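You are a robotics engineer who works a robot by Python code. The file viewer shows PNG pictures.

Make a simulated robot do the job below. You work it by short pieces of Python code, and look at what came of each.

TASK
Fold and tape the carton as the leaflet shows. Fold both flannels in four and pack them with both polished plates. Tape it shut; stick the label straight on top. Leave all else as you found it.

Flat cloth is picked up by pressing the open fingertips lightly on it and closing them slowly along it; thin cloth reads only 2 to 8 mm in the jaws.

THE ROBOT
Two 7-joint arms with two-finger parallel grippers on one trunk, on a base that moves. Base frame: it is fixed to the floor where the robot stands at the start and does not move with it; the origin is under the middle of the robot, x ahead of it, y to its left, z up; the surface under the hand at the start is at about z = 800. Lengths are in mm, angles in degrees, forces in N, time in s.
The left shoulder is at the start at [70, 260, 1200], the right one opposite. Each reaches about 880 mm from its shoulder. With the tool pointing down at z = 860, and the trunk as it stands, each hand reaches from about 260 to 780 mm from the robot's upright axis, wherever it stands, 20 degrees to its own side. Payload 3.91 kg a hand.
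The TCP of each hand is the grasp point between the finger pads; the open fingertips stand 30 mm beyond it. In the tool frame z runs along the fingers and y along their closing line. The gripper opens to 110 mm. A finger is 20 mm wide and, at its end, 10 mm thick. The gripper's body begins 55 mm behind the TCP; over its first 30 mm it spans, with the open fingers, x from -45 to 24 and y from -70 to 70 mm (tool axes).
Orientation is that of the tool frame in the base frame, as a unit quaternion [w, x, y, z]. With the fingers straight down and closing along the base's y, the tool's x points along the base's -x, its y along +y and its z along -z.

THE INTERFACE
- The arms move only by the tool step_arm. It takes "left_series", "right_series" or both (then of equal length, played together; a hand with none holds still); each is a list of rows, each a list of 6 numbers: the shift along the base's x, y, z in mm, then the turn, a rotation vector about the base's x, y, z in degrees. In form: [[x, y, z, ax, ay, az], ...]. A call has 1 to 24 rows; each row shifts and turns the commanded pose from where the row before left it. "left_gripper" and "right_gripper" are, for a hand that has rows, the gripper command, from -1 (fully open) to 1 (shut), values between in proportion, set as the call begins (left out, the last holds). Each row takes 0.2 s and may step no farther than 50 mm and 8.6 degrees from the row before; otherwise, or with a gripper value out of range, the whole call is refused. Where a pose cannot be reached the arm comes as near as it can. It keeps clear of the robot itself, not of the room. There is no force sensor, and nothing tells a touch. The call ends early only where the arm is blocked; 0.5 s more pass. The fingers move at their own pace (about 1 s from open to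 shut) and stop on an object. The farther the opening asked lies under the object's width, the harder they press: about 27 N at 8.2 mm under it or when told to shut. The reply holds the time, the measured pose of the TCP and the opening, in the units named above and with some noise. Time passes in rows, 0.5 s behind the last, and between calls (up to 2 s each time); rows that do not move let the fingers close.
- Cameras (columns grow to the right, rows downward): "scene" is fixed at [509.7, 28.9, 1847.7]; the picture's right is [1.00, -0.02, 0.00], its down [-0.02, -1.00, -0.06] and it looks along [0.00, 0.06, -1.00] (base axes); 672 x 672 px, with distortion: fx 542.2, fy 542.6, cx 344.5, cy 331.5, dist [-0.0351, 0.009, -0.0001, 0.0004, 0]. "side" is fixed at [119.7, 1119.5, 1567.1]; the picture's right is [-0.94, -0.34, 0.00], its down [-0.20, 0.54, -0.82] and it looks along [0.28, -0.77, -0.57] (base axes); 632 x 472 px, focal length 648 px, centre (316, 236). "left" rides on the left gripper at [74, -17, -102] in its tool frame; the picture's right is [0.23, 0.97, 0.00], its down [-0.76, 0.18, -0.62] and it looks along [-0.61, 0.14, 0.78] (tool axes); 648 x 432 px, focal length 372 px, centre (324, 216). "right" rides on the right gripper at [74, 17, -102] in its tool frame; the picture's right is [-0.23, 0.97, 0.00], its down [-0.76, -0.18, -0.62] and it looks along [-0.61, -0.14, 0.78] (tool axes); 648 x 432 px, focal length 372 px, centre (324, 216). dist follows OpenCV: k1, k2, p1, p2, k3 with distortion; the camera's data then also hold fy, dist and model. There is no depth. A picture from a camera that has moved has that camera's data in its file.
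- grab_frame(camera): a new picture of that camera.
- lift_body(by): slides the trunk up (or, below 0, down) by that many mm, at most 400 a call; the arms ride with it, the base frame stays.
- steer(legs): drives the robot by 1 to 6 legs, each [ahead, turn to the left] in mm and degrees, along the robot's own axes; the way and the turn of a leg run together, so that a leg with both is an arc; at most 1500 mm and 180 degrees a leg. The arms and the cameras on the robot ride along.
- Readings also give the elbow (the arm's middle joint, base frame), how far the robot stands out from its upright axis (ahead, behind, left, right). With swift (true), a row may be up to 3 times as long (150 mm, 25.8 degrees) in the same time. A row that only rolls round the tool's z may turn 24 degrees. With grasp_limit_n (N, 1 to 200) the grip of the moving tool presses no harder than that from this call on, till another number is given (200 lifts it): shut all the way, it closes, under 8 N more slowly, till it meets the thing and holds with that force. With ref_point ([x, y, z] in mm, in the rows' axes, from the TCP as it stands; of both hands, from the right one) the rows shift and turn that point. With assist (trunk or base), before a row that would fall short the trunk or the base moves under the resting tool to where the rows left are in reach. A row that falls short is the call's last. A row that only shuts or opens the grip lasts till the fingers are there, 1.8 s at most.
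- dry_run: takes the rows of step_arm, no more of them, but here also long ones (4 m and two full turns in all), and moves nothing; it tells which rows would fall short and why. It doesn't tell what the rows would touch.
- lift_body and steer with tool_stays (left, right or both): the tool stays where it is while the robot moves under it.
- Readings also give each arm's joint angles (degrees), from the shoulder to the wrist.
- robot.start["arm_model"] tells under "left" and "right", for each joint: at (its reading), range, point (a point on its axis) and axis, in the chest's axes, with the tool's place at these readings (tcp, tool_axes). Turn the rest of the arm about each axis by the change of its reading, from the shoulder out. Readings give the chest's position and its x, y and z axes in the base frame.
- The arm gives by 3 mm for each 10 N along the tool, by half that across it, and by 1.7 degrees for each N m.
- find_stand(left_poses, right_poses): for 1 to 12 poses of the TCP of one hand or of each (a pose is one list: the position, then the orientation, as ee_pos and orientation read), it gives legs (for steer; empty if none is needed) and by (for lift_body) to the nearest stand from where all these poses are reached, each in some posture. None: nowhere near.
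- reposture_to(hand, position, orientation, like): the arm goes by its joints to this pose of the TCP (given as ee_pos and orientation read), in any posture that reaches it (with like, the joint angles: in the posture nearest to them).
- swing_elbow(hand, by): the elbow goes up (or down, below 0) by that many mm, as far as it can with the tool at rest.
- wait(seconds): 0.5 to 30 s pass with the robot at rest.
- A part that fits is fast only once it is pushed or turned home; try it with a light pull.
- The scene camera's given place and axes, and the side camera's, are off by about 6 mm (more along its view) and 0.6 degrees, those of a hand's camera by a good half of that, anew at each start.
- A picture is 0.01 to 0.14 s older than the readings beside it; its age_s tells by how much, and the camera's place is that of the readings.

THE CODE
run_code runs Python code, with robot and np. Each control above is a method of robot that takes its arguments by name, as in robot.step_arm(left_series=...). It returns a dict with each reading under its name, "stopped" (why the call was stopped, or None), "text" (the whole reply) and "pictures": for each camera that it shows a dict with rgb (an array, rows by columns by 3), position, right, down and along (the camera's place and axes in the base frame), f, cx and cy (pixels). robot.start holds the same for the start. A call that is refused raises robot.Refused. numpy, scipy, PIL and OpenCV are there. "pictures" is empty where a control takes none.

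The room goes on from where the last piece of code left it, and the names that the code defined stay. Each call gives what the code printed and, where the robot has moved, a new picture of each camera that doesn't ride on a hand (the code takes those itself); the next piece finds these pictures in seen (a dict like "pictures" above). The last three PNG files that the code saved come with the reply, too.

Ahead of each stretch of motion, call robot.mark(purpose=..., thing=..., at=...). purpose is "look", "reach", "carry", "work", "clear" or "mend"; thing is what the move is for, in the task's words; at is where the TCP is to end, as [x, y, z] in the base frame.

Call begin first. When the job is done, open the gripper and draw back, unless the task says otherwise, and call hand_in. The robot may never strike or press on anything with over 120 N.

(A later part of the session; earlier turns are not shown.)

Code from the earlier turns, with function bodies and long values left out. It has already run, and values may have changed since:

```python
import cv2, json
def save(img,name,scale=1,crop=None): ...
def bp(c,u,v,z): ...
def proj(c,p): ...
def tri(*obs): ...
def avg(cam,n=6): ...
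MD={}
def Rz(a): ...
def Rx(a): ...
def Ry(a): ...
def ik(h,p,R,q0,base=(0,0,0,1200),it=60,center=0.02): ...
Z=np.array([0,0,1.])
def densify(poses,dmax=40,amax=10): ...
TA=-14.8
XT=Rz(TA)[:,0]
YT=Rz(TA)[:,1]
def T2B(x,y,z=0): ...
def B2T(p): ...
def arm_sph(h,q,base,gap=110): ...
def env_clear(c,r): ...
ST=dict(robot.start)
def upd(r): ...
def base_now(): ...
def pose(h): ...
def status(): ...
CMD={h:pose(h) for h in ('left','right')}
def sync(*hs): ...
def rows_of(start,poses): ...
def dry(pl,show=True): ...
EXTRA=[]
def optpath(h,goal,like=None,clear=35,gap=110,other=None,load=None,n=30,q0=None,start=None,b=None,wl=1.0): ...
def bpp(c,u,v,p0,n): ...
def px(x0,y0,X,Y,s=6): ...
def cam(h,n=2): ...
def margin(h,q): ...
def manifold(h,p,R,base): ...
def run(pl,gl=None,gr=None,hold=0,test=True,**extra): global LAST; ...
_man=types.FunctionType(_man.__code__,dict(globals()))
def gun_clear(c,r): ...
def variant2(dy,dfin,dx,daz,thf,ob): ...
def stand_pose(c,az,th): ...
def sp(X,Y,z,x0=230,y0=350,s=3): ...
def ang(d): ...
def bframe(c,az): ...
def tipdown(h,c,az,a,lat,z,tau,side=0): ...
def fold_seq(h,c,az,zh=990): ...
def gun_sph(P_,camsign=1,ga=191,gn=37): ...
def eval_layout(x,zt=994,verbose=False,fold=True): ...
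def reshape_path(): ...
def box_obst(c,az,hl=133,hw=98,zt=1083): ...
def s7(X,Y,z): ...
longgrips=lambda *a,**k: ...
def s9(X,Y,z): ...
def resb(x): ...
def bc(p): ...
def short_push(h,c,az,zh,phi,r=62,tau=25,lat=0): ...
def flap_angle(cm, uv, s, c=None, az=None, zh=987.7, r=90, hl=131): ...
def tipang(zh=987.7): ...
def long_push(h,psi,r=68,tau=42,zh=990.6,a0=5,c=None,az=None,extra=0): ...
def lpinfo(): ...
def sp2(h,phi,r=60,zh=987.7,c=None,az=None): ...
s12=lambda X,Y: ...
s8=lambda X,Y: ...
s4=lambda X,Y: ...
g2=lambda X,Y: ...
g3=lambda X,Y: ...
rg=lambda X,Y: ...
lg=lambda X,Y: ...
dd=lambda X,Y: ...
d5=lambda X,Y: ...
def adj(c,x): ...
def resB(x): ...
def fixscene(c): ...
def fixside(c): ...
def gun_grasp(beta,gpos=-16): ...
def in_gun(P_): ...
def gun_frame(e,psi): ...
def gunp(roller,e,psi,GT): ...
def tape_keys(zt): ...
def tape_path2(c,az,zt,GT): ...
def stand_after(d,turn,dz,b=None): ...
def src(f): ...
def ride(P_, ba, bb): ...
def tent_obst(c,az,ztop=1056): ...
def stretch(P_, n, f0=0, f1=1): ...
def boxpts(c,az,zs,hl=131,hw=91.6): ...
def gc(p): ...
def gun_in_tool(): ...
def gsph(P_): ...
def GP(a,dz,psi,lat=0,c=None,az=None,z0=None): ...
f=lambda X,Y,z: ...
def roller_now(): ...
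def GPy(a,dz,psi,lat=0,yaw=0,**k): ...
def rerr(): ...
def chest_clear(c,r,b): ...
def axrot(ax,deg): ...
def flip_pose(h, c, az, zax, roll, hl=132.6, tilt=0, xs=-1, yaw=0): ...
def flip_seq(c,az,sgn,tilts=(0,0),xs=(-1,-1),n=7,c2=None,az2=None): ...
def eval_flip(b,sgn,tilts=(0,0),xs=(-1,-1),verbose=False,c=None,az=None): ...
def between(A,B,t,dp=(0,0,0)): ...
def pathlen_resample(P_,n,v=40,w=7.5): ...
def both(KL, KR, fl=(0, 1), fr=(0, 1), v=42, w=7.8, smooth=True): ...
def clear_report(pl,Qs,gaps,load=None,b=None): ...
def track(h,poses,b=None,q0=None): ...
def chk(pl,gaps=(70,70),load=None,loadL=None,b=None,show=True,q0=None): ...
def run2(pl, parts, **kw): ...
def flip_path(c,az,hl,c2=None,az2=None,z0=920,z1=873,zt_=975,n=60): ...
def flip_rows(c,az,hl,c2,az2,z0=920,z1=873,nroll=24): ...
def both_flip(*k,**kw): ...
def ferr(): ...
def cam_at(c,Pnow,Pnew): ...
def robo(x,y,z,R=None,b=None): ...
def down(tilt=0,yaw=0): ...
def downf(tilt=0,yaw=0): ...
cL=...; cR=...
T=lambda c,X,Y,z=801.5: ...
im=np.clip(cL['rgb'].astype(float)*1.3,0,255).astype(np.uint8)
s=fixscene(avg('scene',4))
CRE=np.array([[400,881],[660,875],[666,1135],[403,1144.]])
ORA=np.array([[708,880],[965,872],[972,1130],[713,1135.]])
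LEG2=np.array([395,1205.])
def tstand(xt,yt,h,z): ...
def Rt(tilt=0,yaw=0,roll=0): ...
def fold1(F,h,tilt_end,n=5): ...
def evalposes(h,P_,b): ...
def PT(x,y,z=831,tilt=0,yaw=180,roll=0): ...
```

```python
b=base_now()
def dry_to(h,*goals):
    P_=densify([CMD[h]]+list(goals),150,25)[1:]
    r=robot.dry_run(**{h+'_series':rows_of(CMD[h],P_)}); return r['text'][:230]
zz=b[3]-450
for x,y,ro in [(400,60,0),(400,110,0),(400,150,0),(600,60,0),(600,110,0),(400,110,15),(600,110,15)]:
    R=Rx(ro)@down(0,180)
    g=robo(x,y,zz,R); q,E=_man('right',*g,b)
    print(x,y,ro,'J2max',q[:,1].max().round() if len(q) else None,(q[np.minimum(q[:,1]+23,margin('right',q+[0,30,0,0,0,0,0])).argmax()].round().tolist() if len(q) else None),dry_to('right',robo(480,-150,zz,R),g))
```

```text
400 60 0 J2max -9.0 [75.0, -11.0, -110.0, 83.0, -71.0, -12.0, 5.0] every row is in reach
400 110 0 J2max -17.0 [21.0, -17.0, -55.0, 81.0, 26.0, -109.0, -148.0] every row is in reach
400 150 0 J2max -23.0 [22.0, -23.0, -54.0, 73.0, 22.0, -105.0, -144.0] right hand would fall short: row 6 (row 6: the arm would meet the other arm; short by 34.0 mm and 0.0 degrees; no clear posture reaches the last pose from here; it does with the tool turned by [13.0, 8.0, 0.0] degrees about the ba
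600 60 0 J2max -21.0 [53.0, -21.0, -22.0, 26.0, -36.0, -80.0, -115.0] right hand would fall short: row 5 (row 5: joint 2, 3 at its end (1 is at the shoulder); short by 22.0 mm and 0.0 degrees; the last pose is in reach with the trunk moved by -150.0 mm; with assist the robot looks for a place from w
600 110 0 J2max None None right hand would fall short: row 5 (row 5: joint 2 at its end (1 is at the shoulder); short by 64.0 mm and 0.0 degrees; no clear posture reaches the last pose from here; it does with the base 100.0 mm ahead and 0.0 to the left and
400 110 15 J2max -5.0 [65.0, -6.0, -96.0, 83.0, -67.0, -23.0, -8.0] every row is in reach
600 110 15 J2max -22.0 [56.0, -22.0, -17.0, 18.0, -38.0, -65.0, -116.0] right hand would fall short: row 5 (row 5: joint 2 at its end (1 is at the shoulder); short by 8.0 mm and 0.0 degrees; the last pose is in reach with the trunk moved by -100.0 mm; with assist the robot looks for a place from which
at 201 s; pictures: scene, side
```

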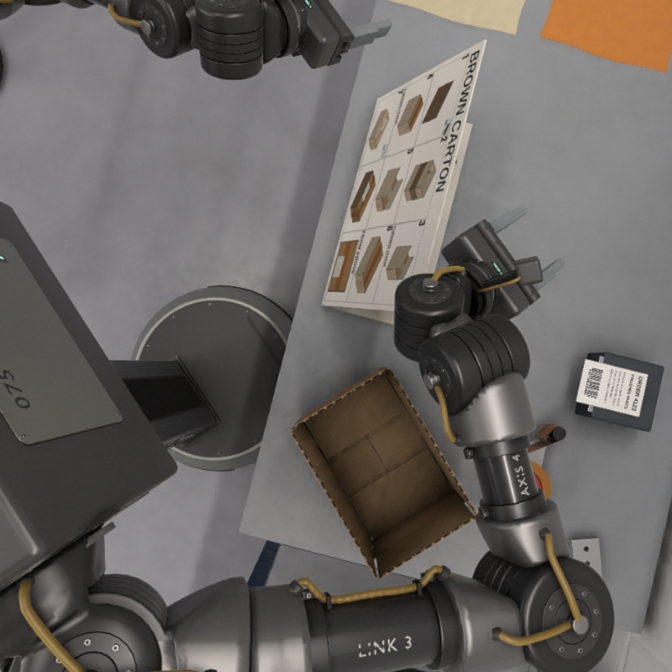

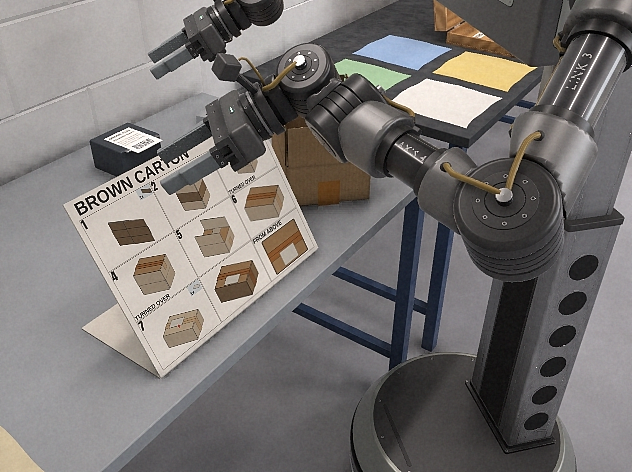

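```python
def manifold(h,p,R,base):
    q,E=_man(h,p,R,base); ok=(q[:,1]>np.interp(q[:,0],[-10,25],[-7,-22])) if len(q) else np.zeros(0,bool); return q[ok],E[ok]
def margin(h,q):
    q=np.asarray(q,float);lo,hi=MD[h]['rg'].T; m=np.minimum(q-lo,hi-q).copy()
    m[...,1]=np.minimum(m[...,1],(q[...,1]-np.interp(q[...,0],[-10,25],[-7,-22]))*1.5); return m.min(-1)
def track(h,poses,b=None,q0=None):
    b=b or base_now(); q=np.array(ST[h+'_joint angles'] if q0 is None else q0,float); Q=[];E=[]
    rg=MD[h]['rg'].copy()
    try:
        for P_ in poses:
            MD[h]['rg'][1,0]=np.interp(q[0],[-10,25],[-6.5,-22]); q,ep,er=ik(h,*P_,q,b,it=18,center=0.01); Q.append(q);E.append(ep+er)
    finally: MD[h]['rg'][:]=rg
    return np.array(Q),np.array(E)
def tpos(): b=base_now(); return B2T(np.array([b[0],b[1],0]))[:2].round(1).tolist(),round(b[2]-TA,1),b[3]
print(tpos())
robot.mark(purpose='reach',thing='flannels',at=[float(x) for x in T2B(655,905,900)])
r=upd(robot.steer(legs=[[-100,0],[0,41.8],[972,0],[80,-90]])); sync(); status(); print(tpos())
cL=cam('left',3); cR=cam('right',3); save(cL,'a.png',1.5); save(cR,'b.png',1.5)
```

```text
([122.7, 27.0], np.float64(48.2), 1423.2)
left [ 989.8  949.2 1166. ] z [0.86, -0.22, -0.47] x [0.46, -0.11, 0.88] gap 70.5 q [44, 37, -63, 118, 5, -77, -116]
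right [ 895.1  581.1 1166.3] z [0.86, -0.21, -0.47] x [0.46, -0.11, 0.88] gap 69.9 q [69, 38, -84, 117, -43, -74, -52]
base [351.6, 915.8, -14.4, 1423.2] t 212.2
([106.0, 975.2], np.float64(0.4), 1423.2)
at 212 s; pictures: scene, side, a.png, b.png
```

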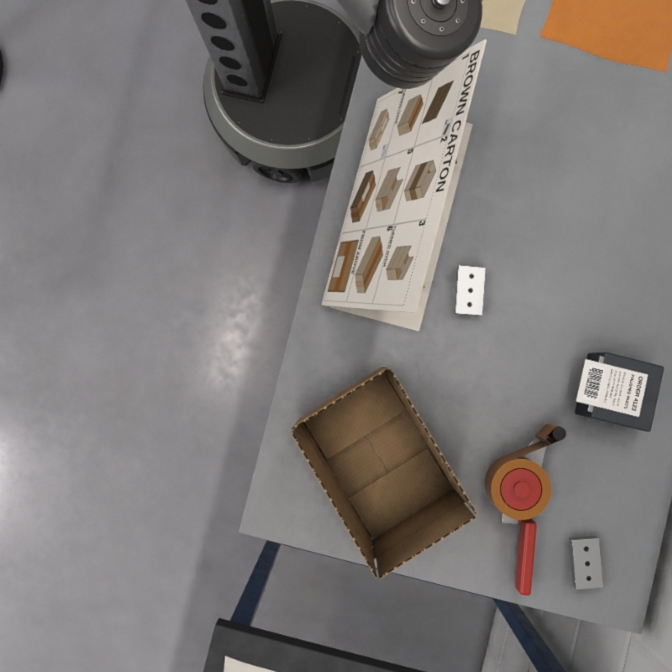

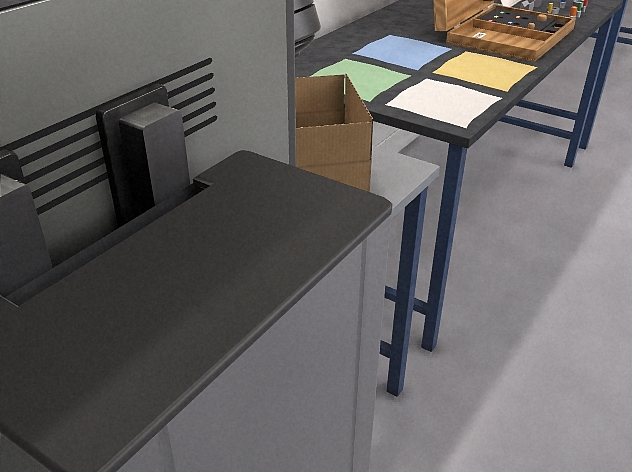

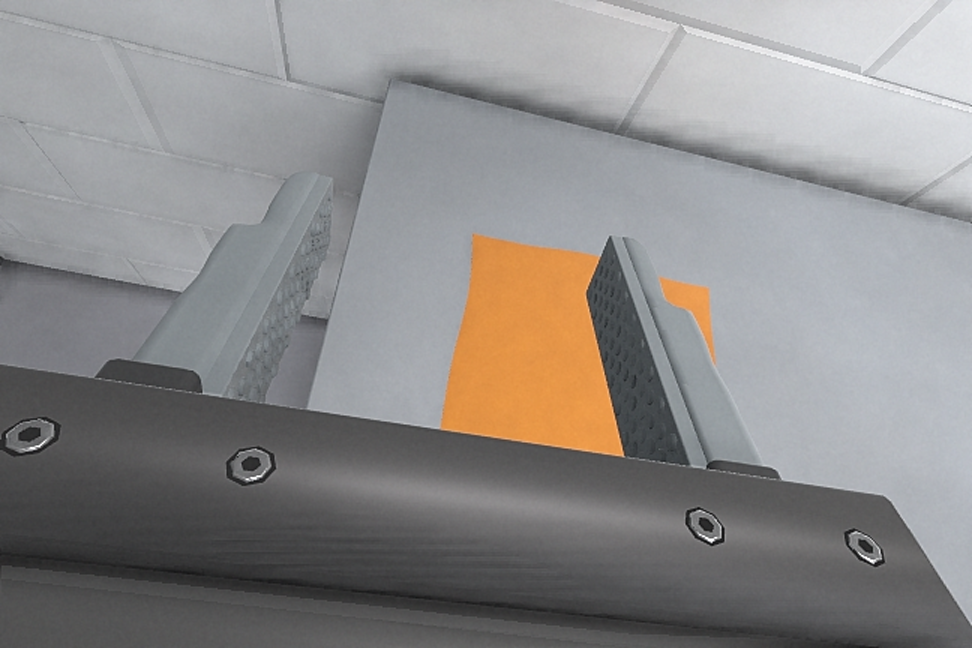

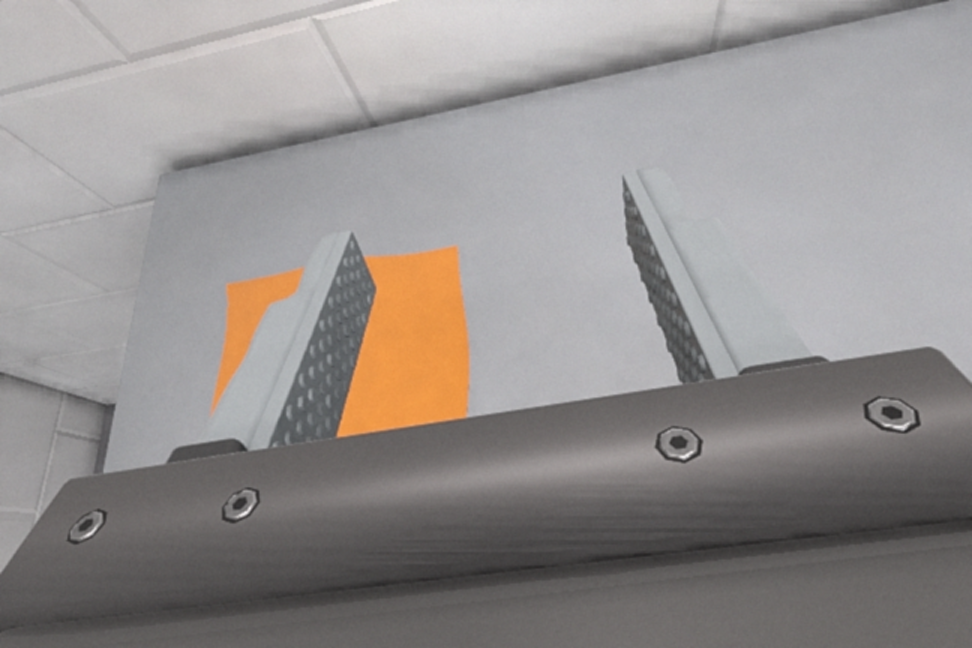

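```python
print('orange far',[T(cL,*p) for p in [(473,235),(709,289)]],[T(cR,*p) for p in [(229,284),(458,247)]],'table corner',T(cL,391,78,800),T(cR,160,175,800))
OBST={}; EXTRA[:]=[]
HL=PT(650,1110,1040,yaw=-90); HR=PT(645,900,1040,yaw=90)
pl=both([between(CMD['left'],HL,0.5,(0,0,-15)),HL],[between(CMD['right'],HR,0.5,(0,0,0)),HR]); Qs=chk(pl,(60,60)); dry(pl)
b=base_now(); b2=(b[0],b[1],b[2],b[3]-140)
print([{k:round(v) for k,v in env_clear(*arm_sph(h,Qs[h][-1],b2,60)).items()} for h in Qs])
```

```text
orange far [[970.0, 1133.0, 802.0], [965.0, 874.0, 802.0]] [[971.0, 1130.0, 802.0], [963.0, 872.0, 802.0]] table corner [1150.0, 1249.0, 800.0] [1148.0, 1244.0, 800.0]
n 15 {'ikerrl': (-19, 14), 'ikerrr': (-15, 14)} {'left': (0, [26, -9, -10, 90, -8, -115, -71]), 'right': (0, [26, -12, -14, 88, -9, -115, -63])}
every row is in reach
[{'table': 48, 'table2': 1451, 'leaflet': 374}, {'table': 53, 'table2': 1114, 'leaflet': 89}]
at 212 s; pictures: scene, side
```

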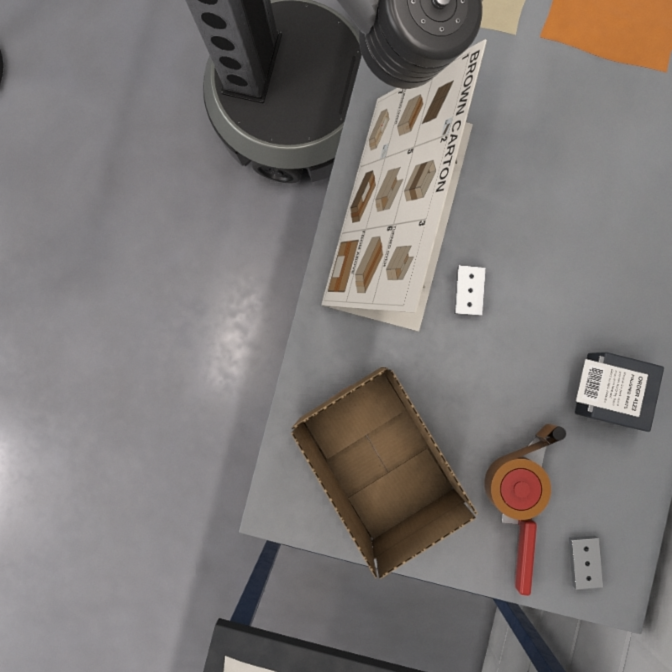

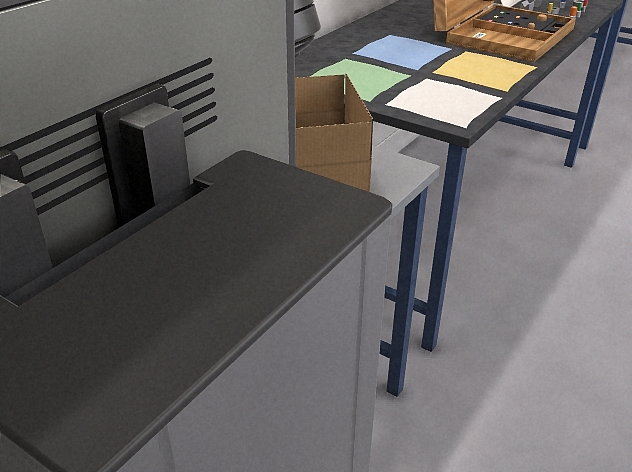

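```python
K={}
for h,G in (('left',HL),('right',HR)):
    q,E=manifold(h,*G,b); m=margin(h,q); sel=q[:,2]<-60; i=np.where(sel)[0][m[sel].argmax()]; print(q[i].round(),m[i].round())
    P2=optpath(h,G,like=q[i],gap=60,clear=45,n=13,wl=2); print(np.array([np.r_[B2T(p),B2T(R[:,2])*100,B2T(R[:,0])*100] for p,R in P2[1::2]]).round())
    K[h]=[P2[2],P2[5],P2[8],G]
pl=both(K['left'],K['right']); Qs=chk(pl,(60,60)); print(Qs['left'][::2].round().astype(int)); print(Qs['right'][::2].round().astype(int))
```

```text
[  93.   11. -122.   85.  -59.    5.   74.] 25.0
[[ 705. 1159. 1144.   86.  -16.  -48.   50.   16.   85.]
 [ 696. 1148. 1122.   77.  -31.  -57.   64.   35.   68.]
 [ 686. 1138. 1100.   60.  -39.  -70.   77.   52.   37.]
 [ 675. 1127. 1080.   40.  -37.  -84.   72.   70.    3.]
 [ 662. 1119. 1059.   18.  -24.  -95.   43.   89.  -14.]
 [ 650. 1110. 1040.   -0.    0. -100.    0.  100.   -0.]]
[  93.    4. -123.   83.  -58.    7.   80.] 24.0
[[ 706.  809. 1145.   79.   14.  -60.   62.  -20.   76.]
 [ 695.  828. 1122.   65.   20.  -73.   74.  -40.   55.]
 [ 683.  847. 1101.   49.   21.  -84.   75.  -59.   29.]
 [ 671.  865. 1080.   32.   18.  -93.   62.  -78.    6.]
 [ 658.  882. 1060.   15.   10.  -98.   35.  -94.   -4.]
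 [ 645.  900. 1040.    0.    0. -100.    0. -100.    0.]]
n 19 {} {'left': (0, [77, 16, -90, 79, -84, -12, 63]), 'right': (0, [77, 9, -91, 76, -84, -12, 67])}
[[  38   34  -53  117   -1  -75 -116]
 [  22   22  -23  116  -33  -65 -105]
 [  25   17  -13  113  -64  -62  -76]
 [  29   15  -10  108  -82  -56  -52]
 [  38   23  -27  104  -84  -49  -24]
 [  48   27  -43  100  -84  -40   -1]
 [  56   27  -55   95  -84  -32   17]
 [  66   24  -71   91  -84  -27   37]
 [  73   20  -83   85  -84  -19   54]
 [  77   16  -90   79  -84  -12   63]]
[[ 66  38 -79 116 -49 -73 -49]
 [ 60  35 -67 114 -63 -65 -36]
 [ 59  33 -64 112 -69 -57 -24]
 [ 60  29 -63 108 -78 -51  -7]
 [ 61  27 -63 103 -82 -44   5]
 [ 66  24 -70  98 -84 -37  21]
 [ 70  21 -75  93 -84 -30  34]
 [ 73  17 -82  88 -84 -23  48]
 [ 76  12 -88  81 -84 -17  60]
 [ 77   9 -91  76 -84 -12  67]]
at 212 s; pictures: none, as the robot has not moved
```

```python
robot.mark(purpose='reach',thing='cream flannel',at=[float(x) for x in T2B(650,900,831)])
print(run(pl,gl=50,gr=50)); status()
cL=cam('left',3); cR=cam('right',3); save(cL,'a.png',1.5); save(cR,'b.png',1.5)
```

```text
err {'left': ([-0.2, -0.7, 0.1], 0.3, 50.4), 'right': ([-0.3, -0.5, 0.0], 0.2, 50.0)}
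left joints allow a turn about the tool's z of: [260.0, -110.0]
right joints allow a turn about the tool's z of: [100.0, -260.0]
True
left [ 911.8  906.4 1040.1] z [-0.0, 0.0, -1.0] x [0.26, 0.97, 0.0] gap 50.4 q [77, 15, -90, 79, -84, -12, 62]
right [ 853.2  704.9 1040. ] z [0.0, -0.0, -1.0] x [-0.26, -0.97, -0.0] gap 50.0 q [85, 8, -106, 80, -72, -2, 73]
base [351.4, 915.3, -14.3, 1424.1] t 216.5
at 216 s; pictures: scene, side, a.png, b.png
```

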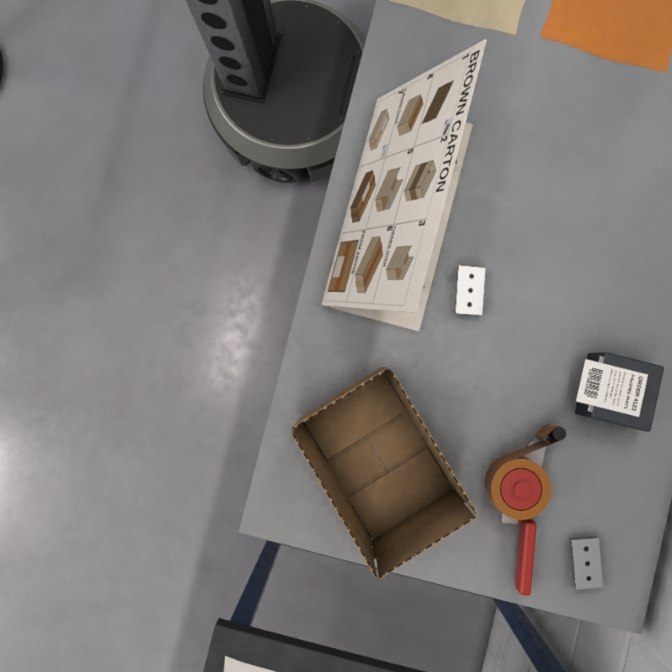

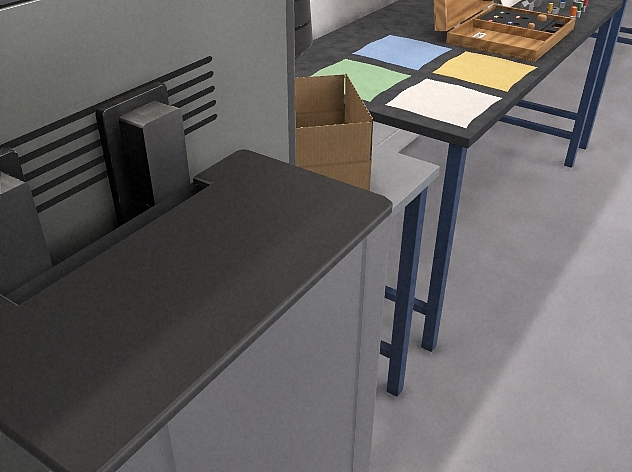

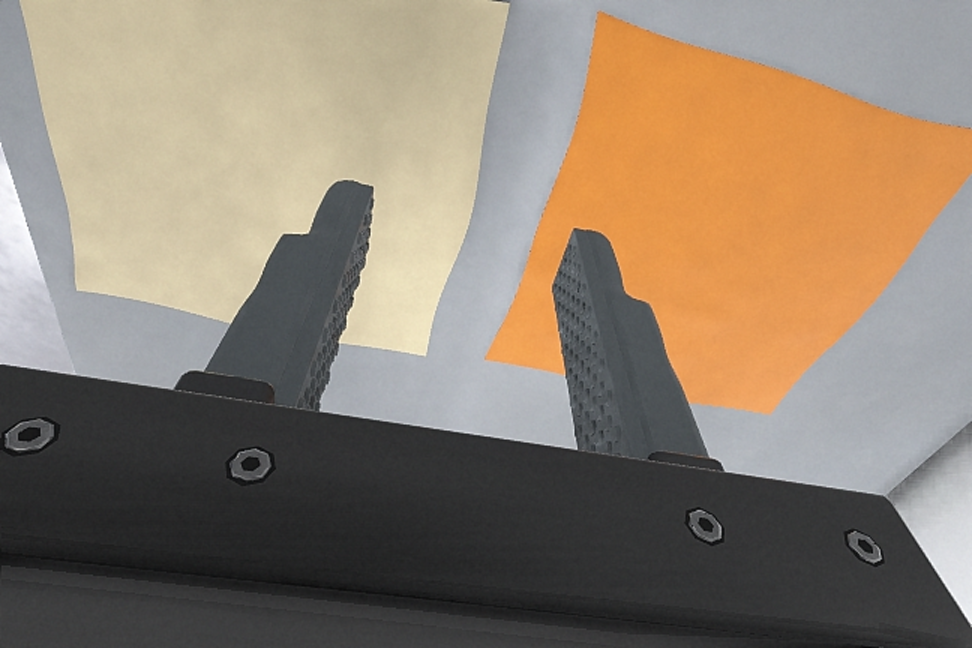

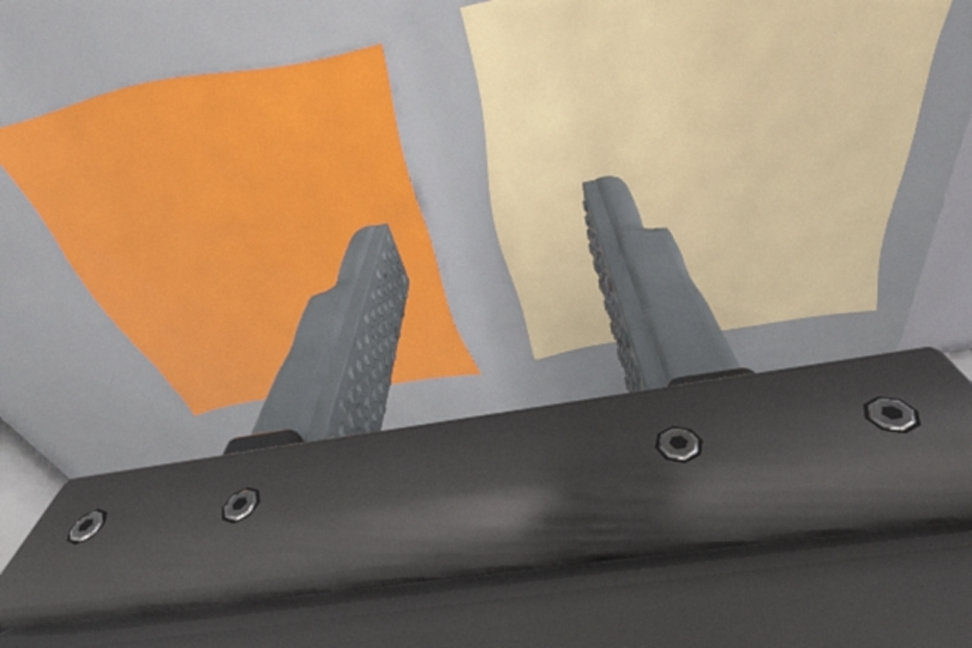

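```python
def topview(c,x0,x1,y0,y1,z=801.5,s=2.0,grid=50):
    # image: Xt upward, Yt leftward
    xs=np.arange(x1,x0,-1/s); ys=np.arange(y1,y0,-1/s); X,Y=np.meshgrid(xs,ys,indexing='ij')
    P=X[...,None]*XT+Y[...,None]*YT+Z*z; uv=proj(c,P).astype(np.float32); bad=((P-c['position'])@c['along'])<10; uv[bad]=-10
    im=cv2.remap(c['rgb'],uv[...,0],uv[...,1],cv2.INTER_CUBIC)
    for x in range(int(np.ceil(x0/grid))*grid,int(x1),grid):
        r=int((x1-x)*s); im[r,::6]=(0,0,255); cv2.putText(im,str(x),(2,r-2),0,0.4,(255,0,0),1)
    for y in range(int(np.ceil(y0/grid))*grid,int(y1),grid):
        k=int((y1-y)*s); im[::6,k]=(0,0,255); cv2.putText(im,str(y),(k+2,12),0,0.4,(255,0,0),1)
    return im
pr={'cream FL':((509,2),(535,359)),'cream FR':((426,356),(461,8)),'orange NL':((598,11),(480,373)),'orange NR':((485,358),(383,44))}
for k,(a,b_) in pr.items():
    p,r=tri((cL,*px(0,0,*a,1.5)),(cR,*px(0,0,*b_,1.5))); print(k,B2T(p).round(1),r,T(cL,*a),T(cR,*b_))
print('cream NR',T(cL,77,290),'NL',T(cR,876,310),'orange FR',T(cL,770,415),'FL',T(cR,196,415))
save(np.hstack([topview(c,360,1000,840,1180,s=1.4) for c in (cL,cR)]),'a.png')
```

```text
cream FL [ 660.7 1136.9  799.4] [0.1, 0.1] [660.0, 1137.0, 802.0] [661.0, 1135.0, 802.0]
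cream FR [656.1 876.1 797.9] [0.3, 0.3] [656.0, 879.0, 802.0] [655.0, 876.0, 802.0]
orange NL [ 708.7 1143.2  798.3] [0.3, 0.3] [708.0, 1144.0, 802.0] [708.0, 1140.0, 802.0]
orange NR [703.7 883.6 796.8] [0.4, 0.4] [703.0, 888.0, 802.0] [702.0, 883.0, 802.0]
cream NR [396.0, 887.0, 802.0] NL [399.0, 1144.0, 802.0] orange FR [964.0, 877.0, 802.0] FL [969.0, 1134.0, 802.0]
at 216 s; pictures: a.png
```

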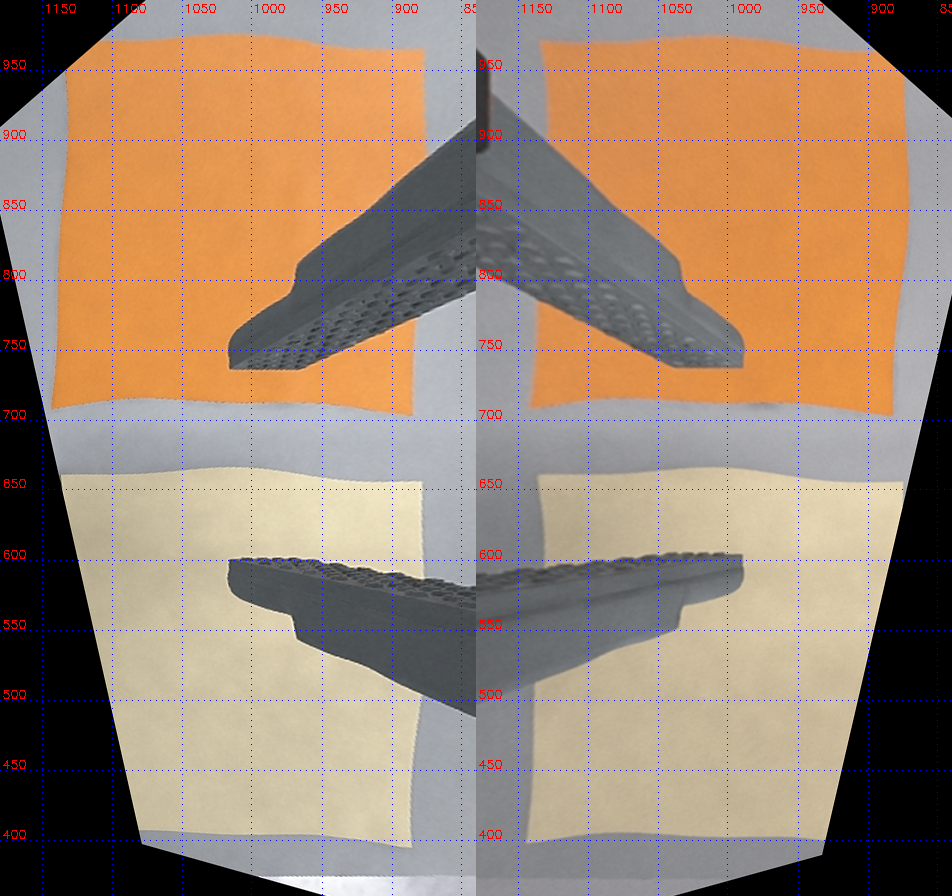

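```python
r=upd(robot.lift_body(by=-140)); sync(); status()
cL=cam('left',3); cR=cam('right',3)
save(np.hstack([topview(cL,590,730,1060,1180,s=4,grid=20),topview(cR,590,730,840,960,s=4,grid=20)]),'a.png')
save(np.vstack([cL['rgb'],cR['rgb']]),'b.png',1.2)
```

```text
left [911.  907.1 900.9] z [-0.0, 0.0, -1.0] x [0.26, 0.97, 0.0] gap 50.4 q [77, 16, -91, 79, -84, -12, 62]
right [852.8 705.3 901. ] z [0.0, 0.0, -1.0] x [-0.25, -0.97, -0.0] gap 50.0 q [85, 8, -106, 80, -72, -2, 73]
base [350.9, 915.3, -14.3, 1284.8] t 218.8
Traceback (most recent call last):
  File "code167", line 3, in <module>
    save(np.hstack([topview(cL,590,730,1060,1180,s=4,grid=20),topview(cR,590,730,840,960,s=4,grid=20)]),'a.png')
                    ~~~~~~~^^^^^^^^^^^^^^^^^^^^^^^^^^^^^^^^^^
  File "code166", line 9, in topview
    k=int((y1-y)*s); im[::6,k]=(0,0,255); cv2.putText(im,str(y),(k+2,12),0,0.4,(255,0,0),1)
                     ~~^^^^^^^
IndexError: index 480 is out of bounds for axis 1 with size 480
at 219 s; pictures: scene, side
```

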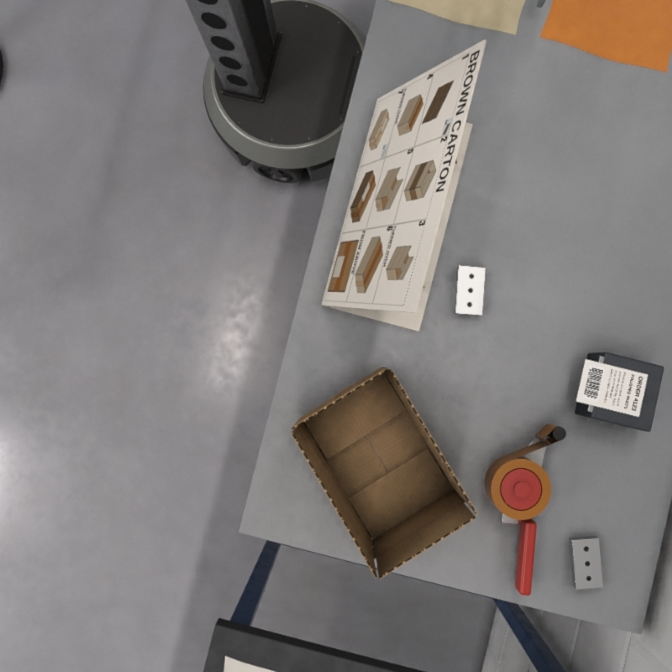

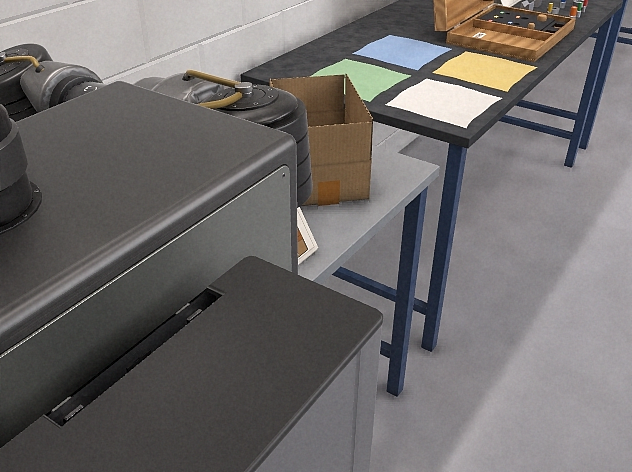

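```python
def topview(c,x0,x1,y0,y1,z=801.5,s=2.0,grid=50):
    xs=np.arange(x1,x0,-1/s); ys=np.arange(y1,y0,-1/s); X,Y=np.meshgrid(xs,ys,indexing='ij')
    P=X[...,None]*XT+Y[...,None]*YT+Z*z; uv=proj(c,P).astype(np.float32); bad=((P-c['position'])@c['along'])<10; uv[bad]=-10
    im=cv2.remap(c['rgb'],uv[...,0],uv[...,1],cv2.INTER_CUBIC)
    for x in range(int(np.ceil((x0+1)/grid))*grid,int(x1),grid):
        r=int((x1-x)*s); im[r,::6]=(0,0,255); cv2.putText(im,str(x),(2,r-2),0,0.4,(255,0,0),1)
    for y in range(int(np.ceil((y0+1)/grid))*grid,int(y1),grid):
        k=int((y1-y)*s); im[::6,k]=(0,0,255); cv2.putText(im,str(y),(k+2,12),0,0.4,(255,0,0),1)
    return im
save(np.hstack([topview(cL,590,730,1060,1180,s=4,grid=20),topview(cR,590,730,840,960,s=4,grid=20)]),'a.png')
save(np.vstack([cL['rgb'],cR['rgb']]),'b.png',1.2)
```

```text
at 219 s; pictures: a.png, b.png
```

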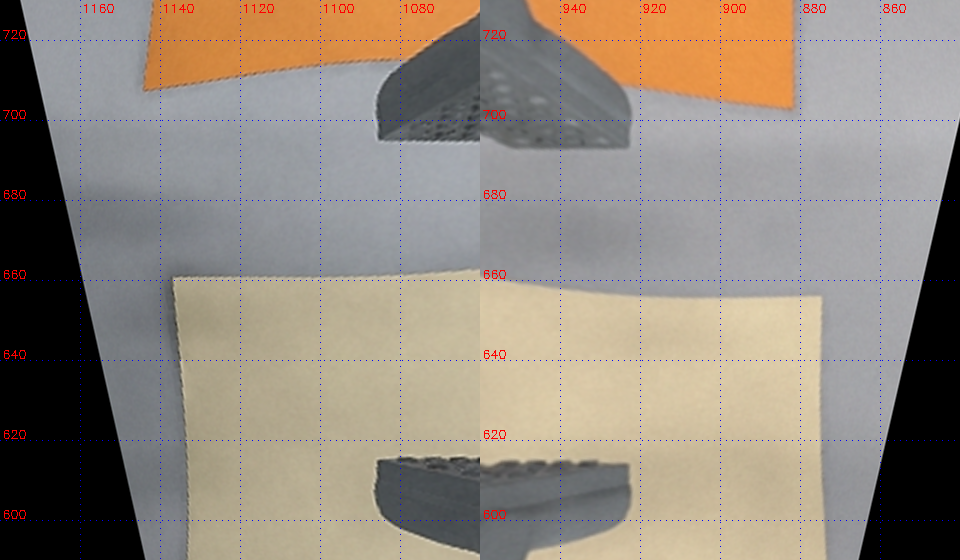

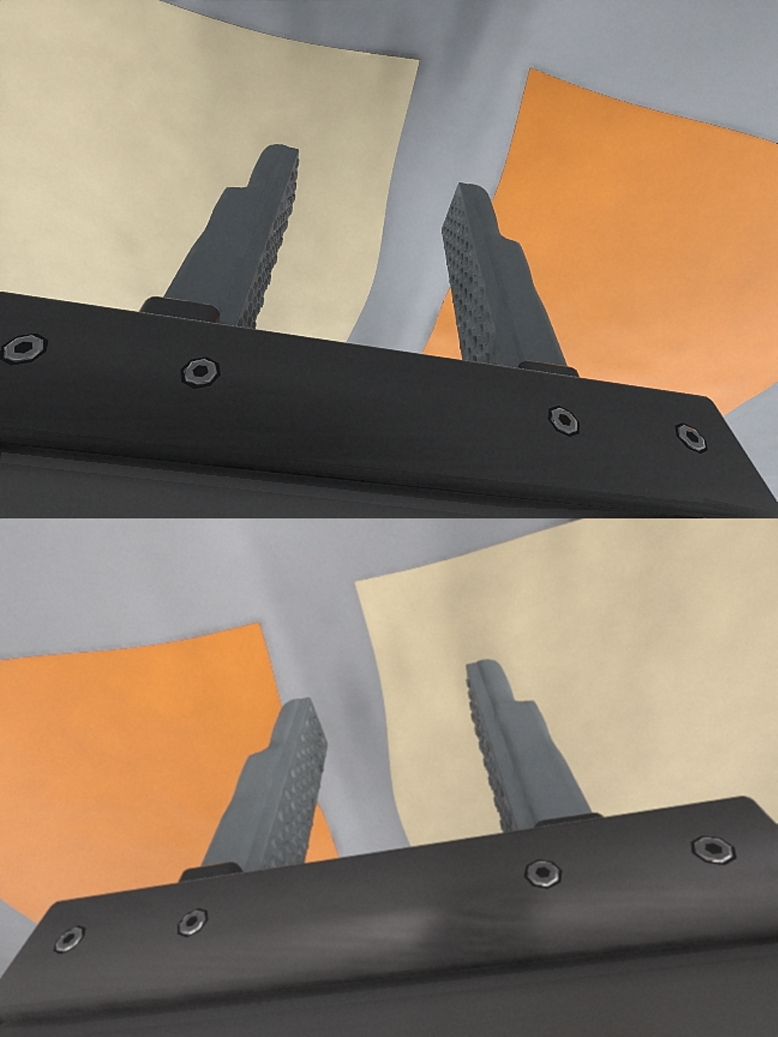

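```python
def Lp(x,y,z,tilt=0): return PT(x,y,z,tilt,-90)
def Rp(x,y,z,tilt=0): return PT(x,y,z,tilt,90)
zs=(875,850,837,833,830.8)
pl={'left':[Lp(634+(8 if z>860 else 0),1120-(5 if z>860 else 0),z) for z in zs],'right':[Rp(629+(8 if z>860 else 0),892+(4 if z>860 else 0),z) for z in zs]}
print(run(pl,gl=44,gr=44)); ferr(); status()
cL=cam('left',2); cR=cam('right',2); save(np.vstack([cL['rgb'],cR['rgb']]),'b.png',1.2)
```

```text
err {'left': ([-0.1, -0.7, 0.7], 0.3, 44.5), 'right': ([0.2, 0.1, 0.3], 0.3, 43.9)}
left joints allow a turn about the tool's z of: [250.0, -110.0]
right joints allow a turn about the tool's z of: [110.0, -260.0]
True
left tool d [-0.7  0.1 -0.7] rot [ 0.   0.2 -0.3]
right tool d [-0.1 -0.2 -0.3] rot [ 0.2 -0.1 -0.1]
left [899.  920.2 831.5] z [0.0, 0.0, -1.0] x [0.25, 0.97, 0.0] gap 44.5 q [76, 15, -105, 79, -69, -10, 63]
right [836.2 701.8 831.1] z [0.0, 0.0, -1.0] x [-0.25, -0.97, -0.0] gap 43.9 q [78, 8, -110, 77, -66, -7, 70]
base [350.5, 915.3, -14.3, 1283.3] t 220.2
at 220 s; pictures: scene, side, b.png
```

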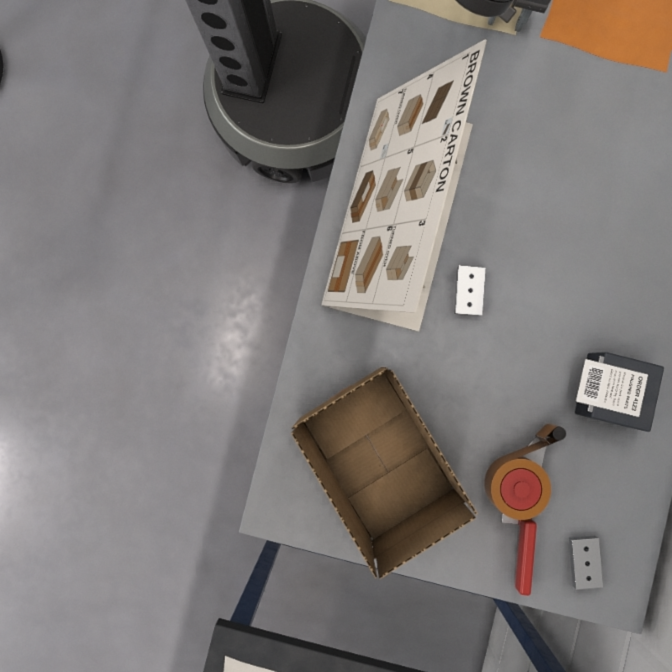

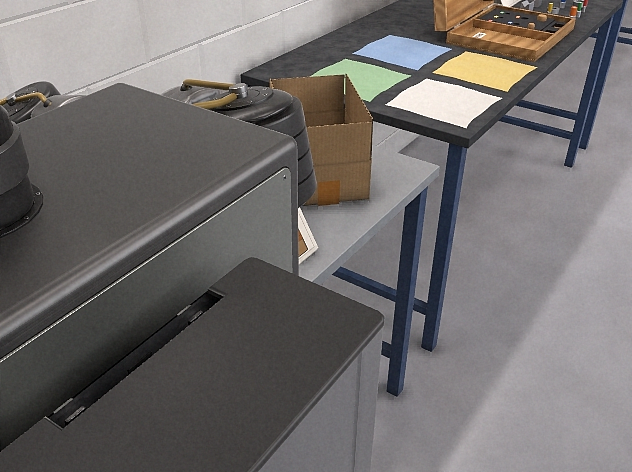

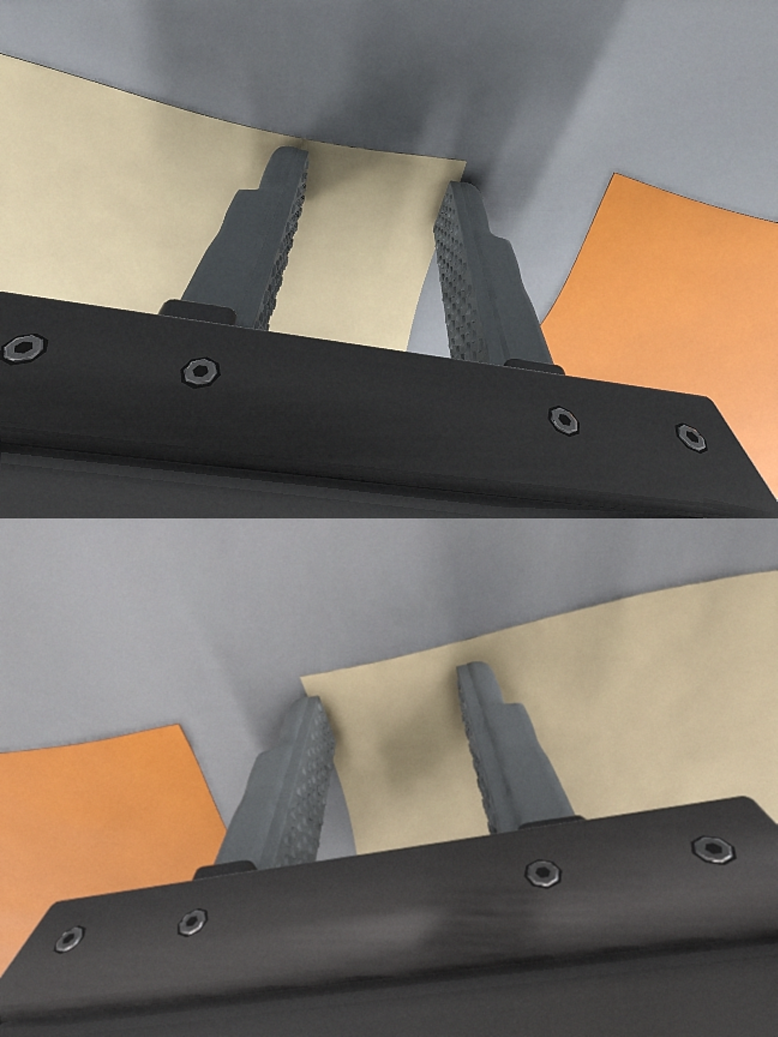

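```python
pl={'left':[Lp(634,1120,829.5)],'right':[Rp(629,892,829.5)]}
run(pl,test=False); e=[pose(h)[0][2]-CMD[h][0][2] for h in ('left','right')]; print(e)
if min(e)>0.8:
    run({h:[CMD[h]] for h in CMD},gl=0,gr=0,test=False,grasp_limit_n=7); status()
cL=cam('left',2); cR=cam('right',2); save(np.vstack([cL['rgb'],cR['rgb']]),'b.png',1.4)
```

```text
err {'left': ([-0.1, -0.5, 2.0], 0.3, 44.5), 'right': ([0.3, 0.2, 1.6], 0.2, 43.9)}
left joints allow a turn about the tool's z of: [250.0, -110.0]
right joints allow a turn about the tool's z of: [110.0, -260.0]
[np.float64(2.0), np.float64(1.6000000000000227)]
err {'left': ([-0.1, -0.7, 2.0], 0.4, 2.3), 'right': ([0.0, 0.2, 1.5], 0.3, 2.3)}
left joints allow a turn about the tool's z of: [250.0, -110.0]
right joints allow a turn about the tool's z of: [110.0, -260.0]
left [899.  920.2 831.5] z [0.0, -0.0, -1.0] x [0.25, 0.97, -0.0] gap 2.3 q [76, 16, -105, 79, -69, -10, 63]
right [836.  701.9 831. ] z [-0.0, -0.0, -1.0] x [-0.26, -0.97, 0.0] gap 2.3 q [78, 8, -110, 76, -67, -7, 70]
base [350.1, 915.3, -14.3, 1283.1] t 224.3
at 224 s; pictures: scene, side, b.png
```

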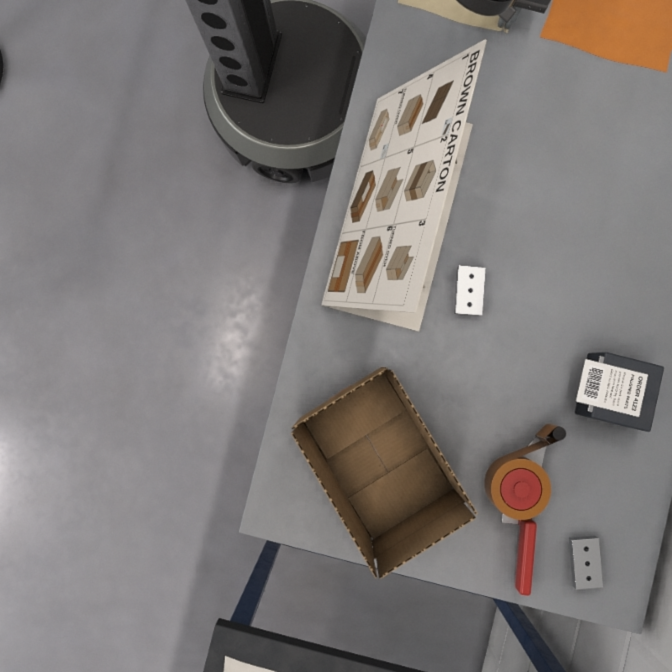

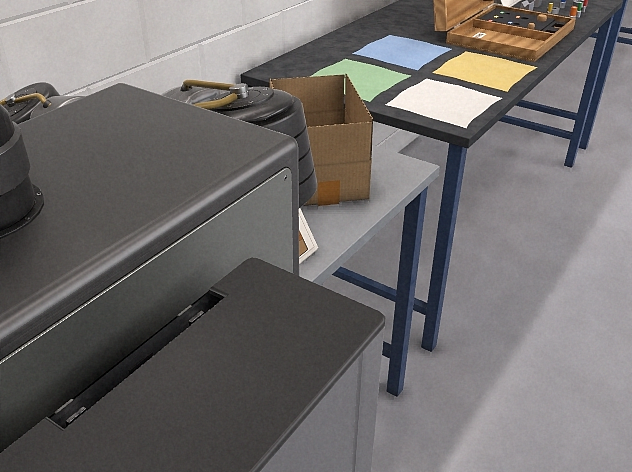

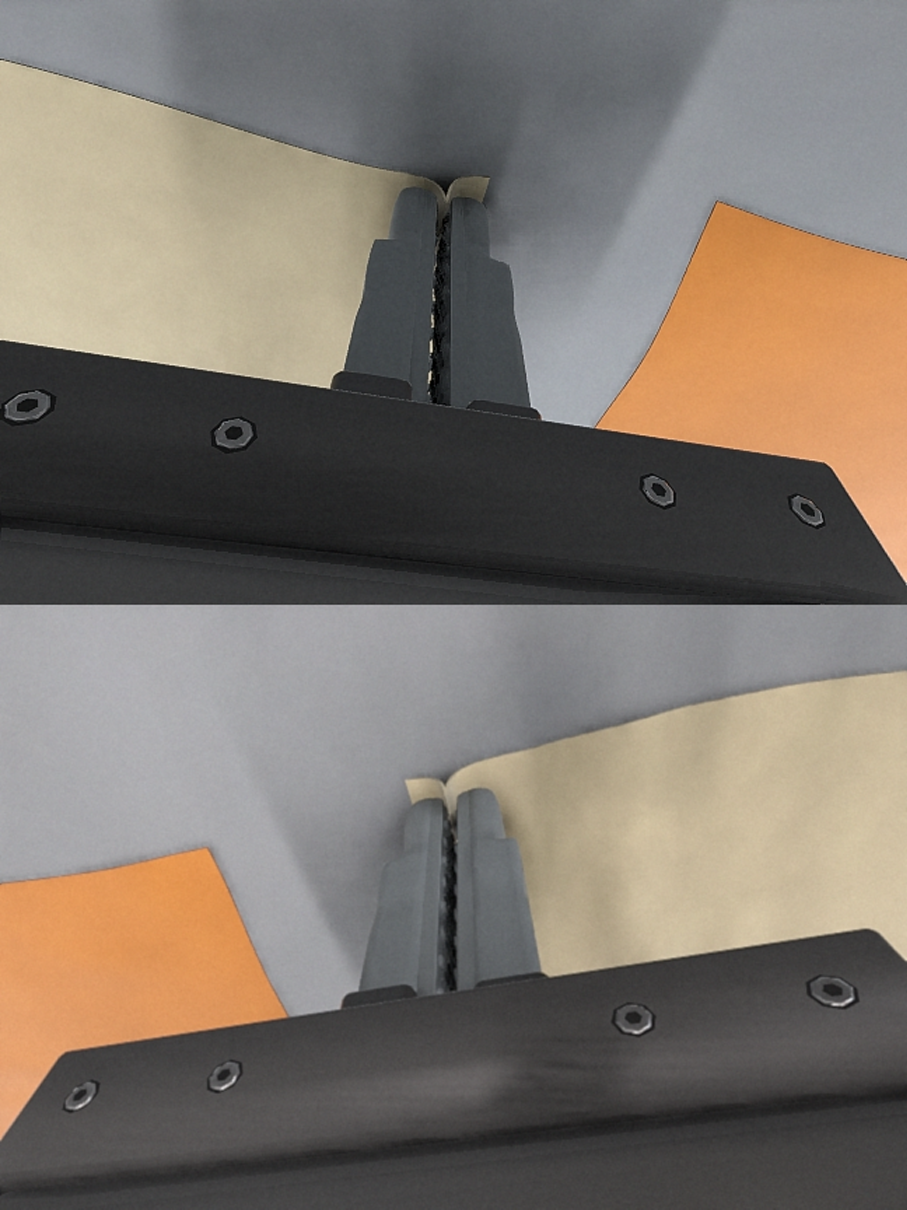

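```python
def arc(x0,x1,h,z0,z1,n): 
    t=np.linspace(0,1,n+1)[1:]; return [(x0+(x1-x0)*(1-np.cos(np.pi*u))/2, z0+(z1-z0)*u+h*np.sin(np.pi*u)) for u in t]
aL=arc(634,474,72,831,839,13); aR=arc(629,470,72,831,839,13)
pl={'left':[Lp(x,1120+3*i/12,z) for i,(x,z) in enumerate(aL)],'right':[Rp(x,892+5*i/12,z) for i,(x,z) in enumerate(aR)]}
chk(pl,(2,2))
robot.mark(purpose='work',thing='cream flannel (first fold)',at=[float(x) for x in pl['right'][-1][0]])
print(run(pl)); status()
cL=cam('left',2); cR=cam('right',2); save(np.vstack([cL['rgb'],cR['rgb']]),'b.png',1.4)
save(np.hstack([topview(cL,380,620,1000,1180,s=2.6,grid=20),topview(cR,380,620,840,1020,s=2.6,grid=20)]),'a.png')
```

```text
n 13 {'Ltable': (5, 12), 'Rtable': (5, 12), 'Rleaflet': (28, 12)} {'left': (6, [74, 21, -109, 116, -74, -24, 94]), 'right': (8, [75, 9, -112, 111, -73, -22, 102])}
err {'left': ([0.6, -1.0, -0.9], 0.3, 2.3), 'right': ([0.7, -0.5, -1.5], 0.4, 2.3)}
left joints allow a turn about the tool's z of: [270.0, -80.0]
right joints allow a turn about the tool's z of: [70.0, -280.0]
True
left [745.7 963.7 838.1] z [0.0, -0.0, -1.0] x [0.25, 0.97, 0.0] gap 2.3 q [78, 19, -116, 116, -68, -23, 95]
right [684.2 746.7 837.5] z [-0.0, -0.0, -1.0] x [-0.26, -0.97, 0.0] gap 2.3 q [78, 8, -116, 111, -68, -20, 103]
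base [351.2, 915.0, -14.3, 1283.1] t 227.4
at 228 s; pictures: scene, side, b.png, a.png
```

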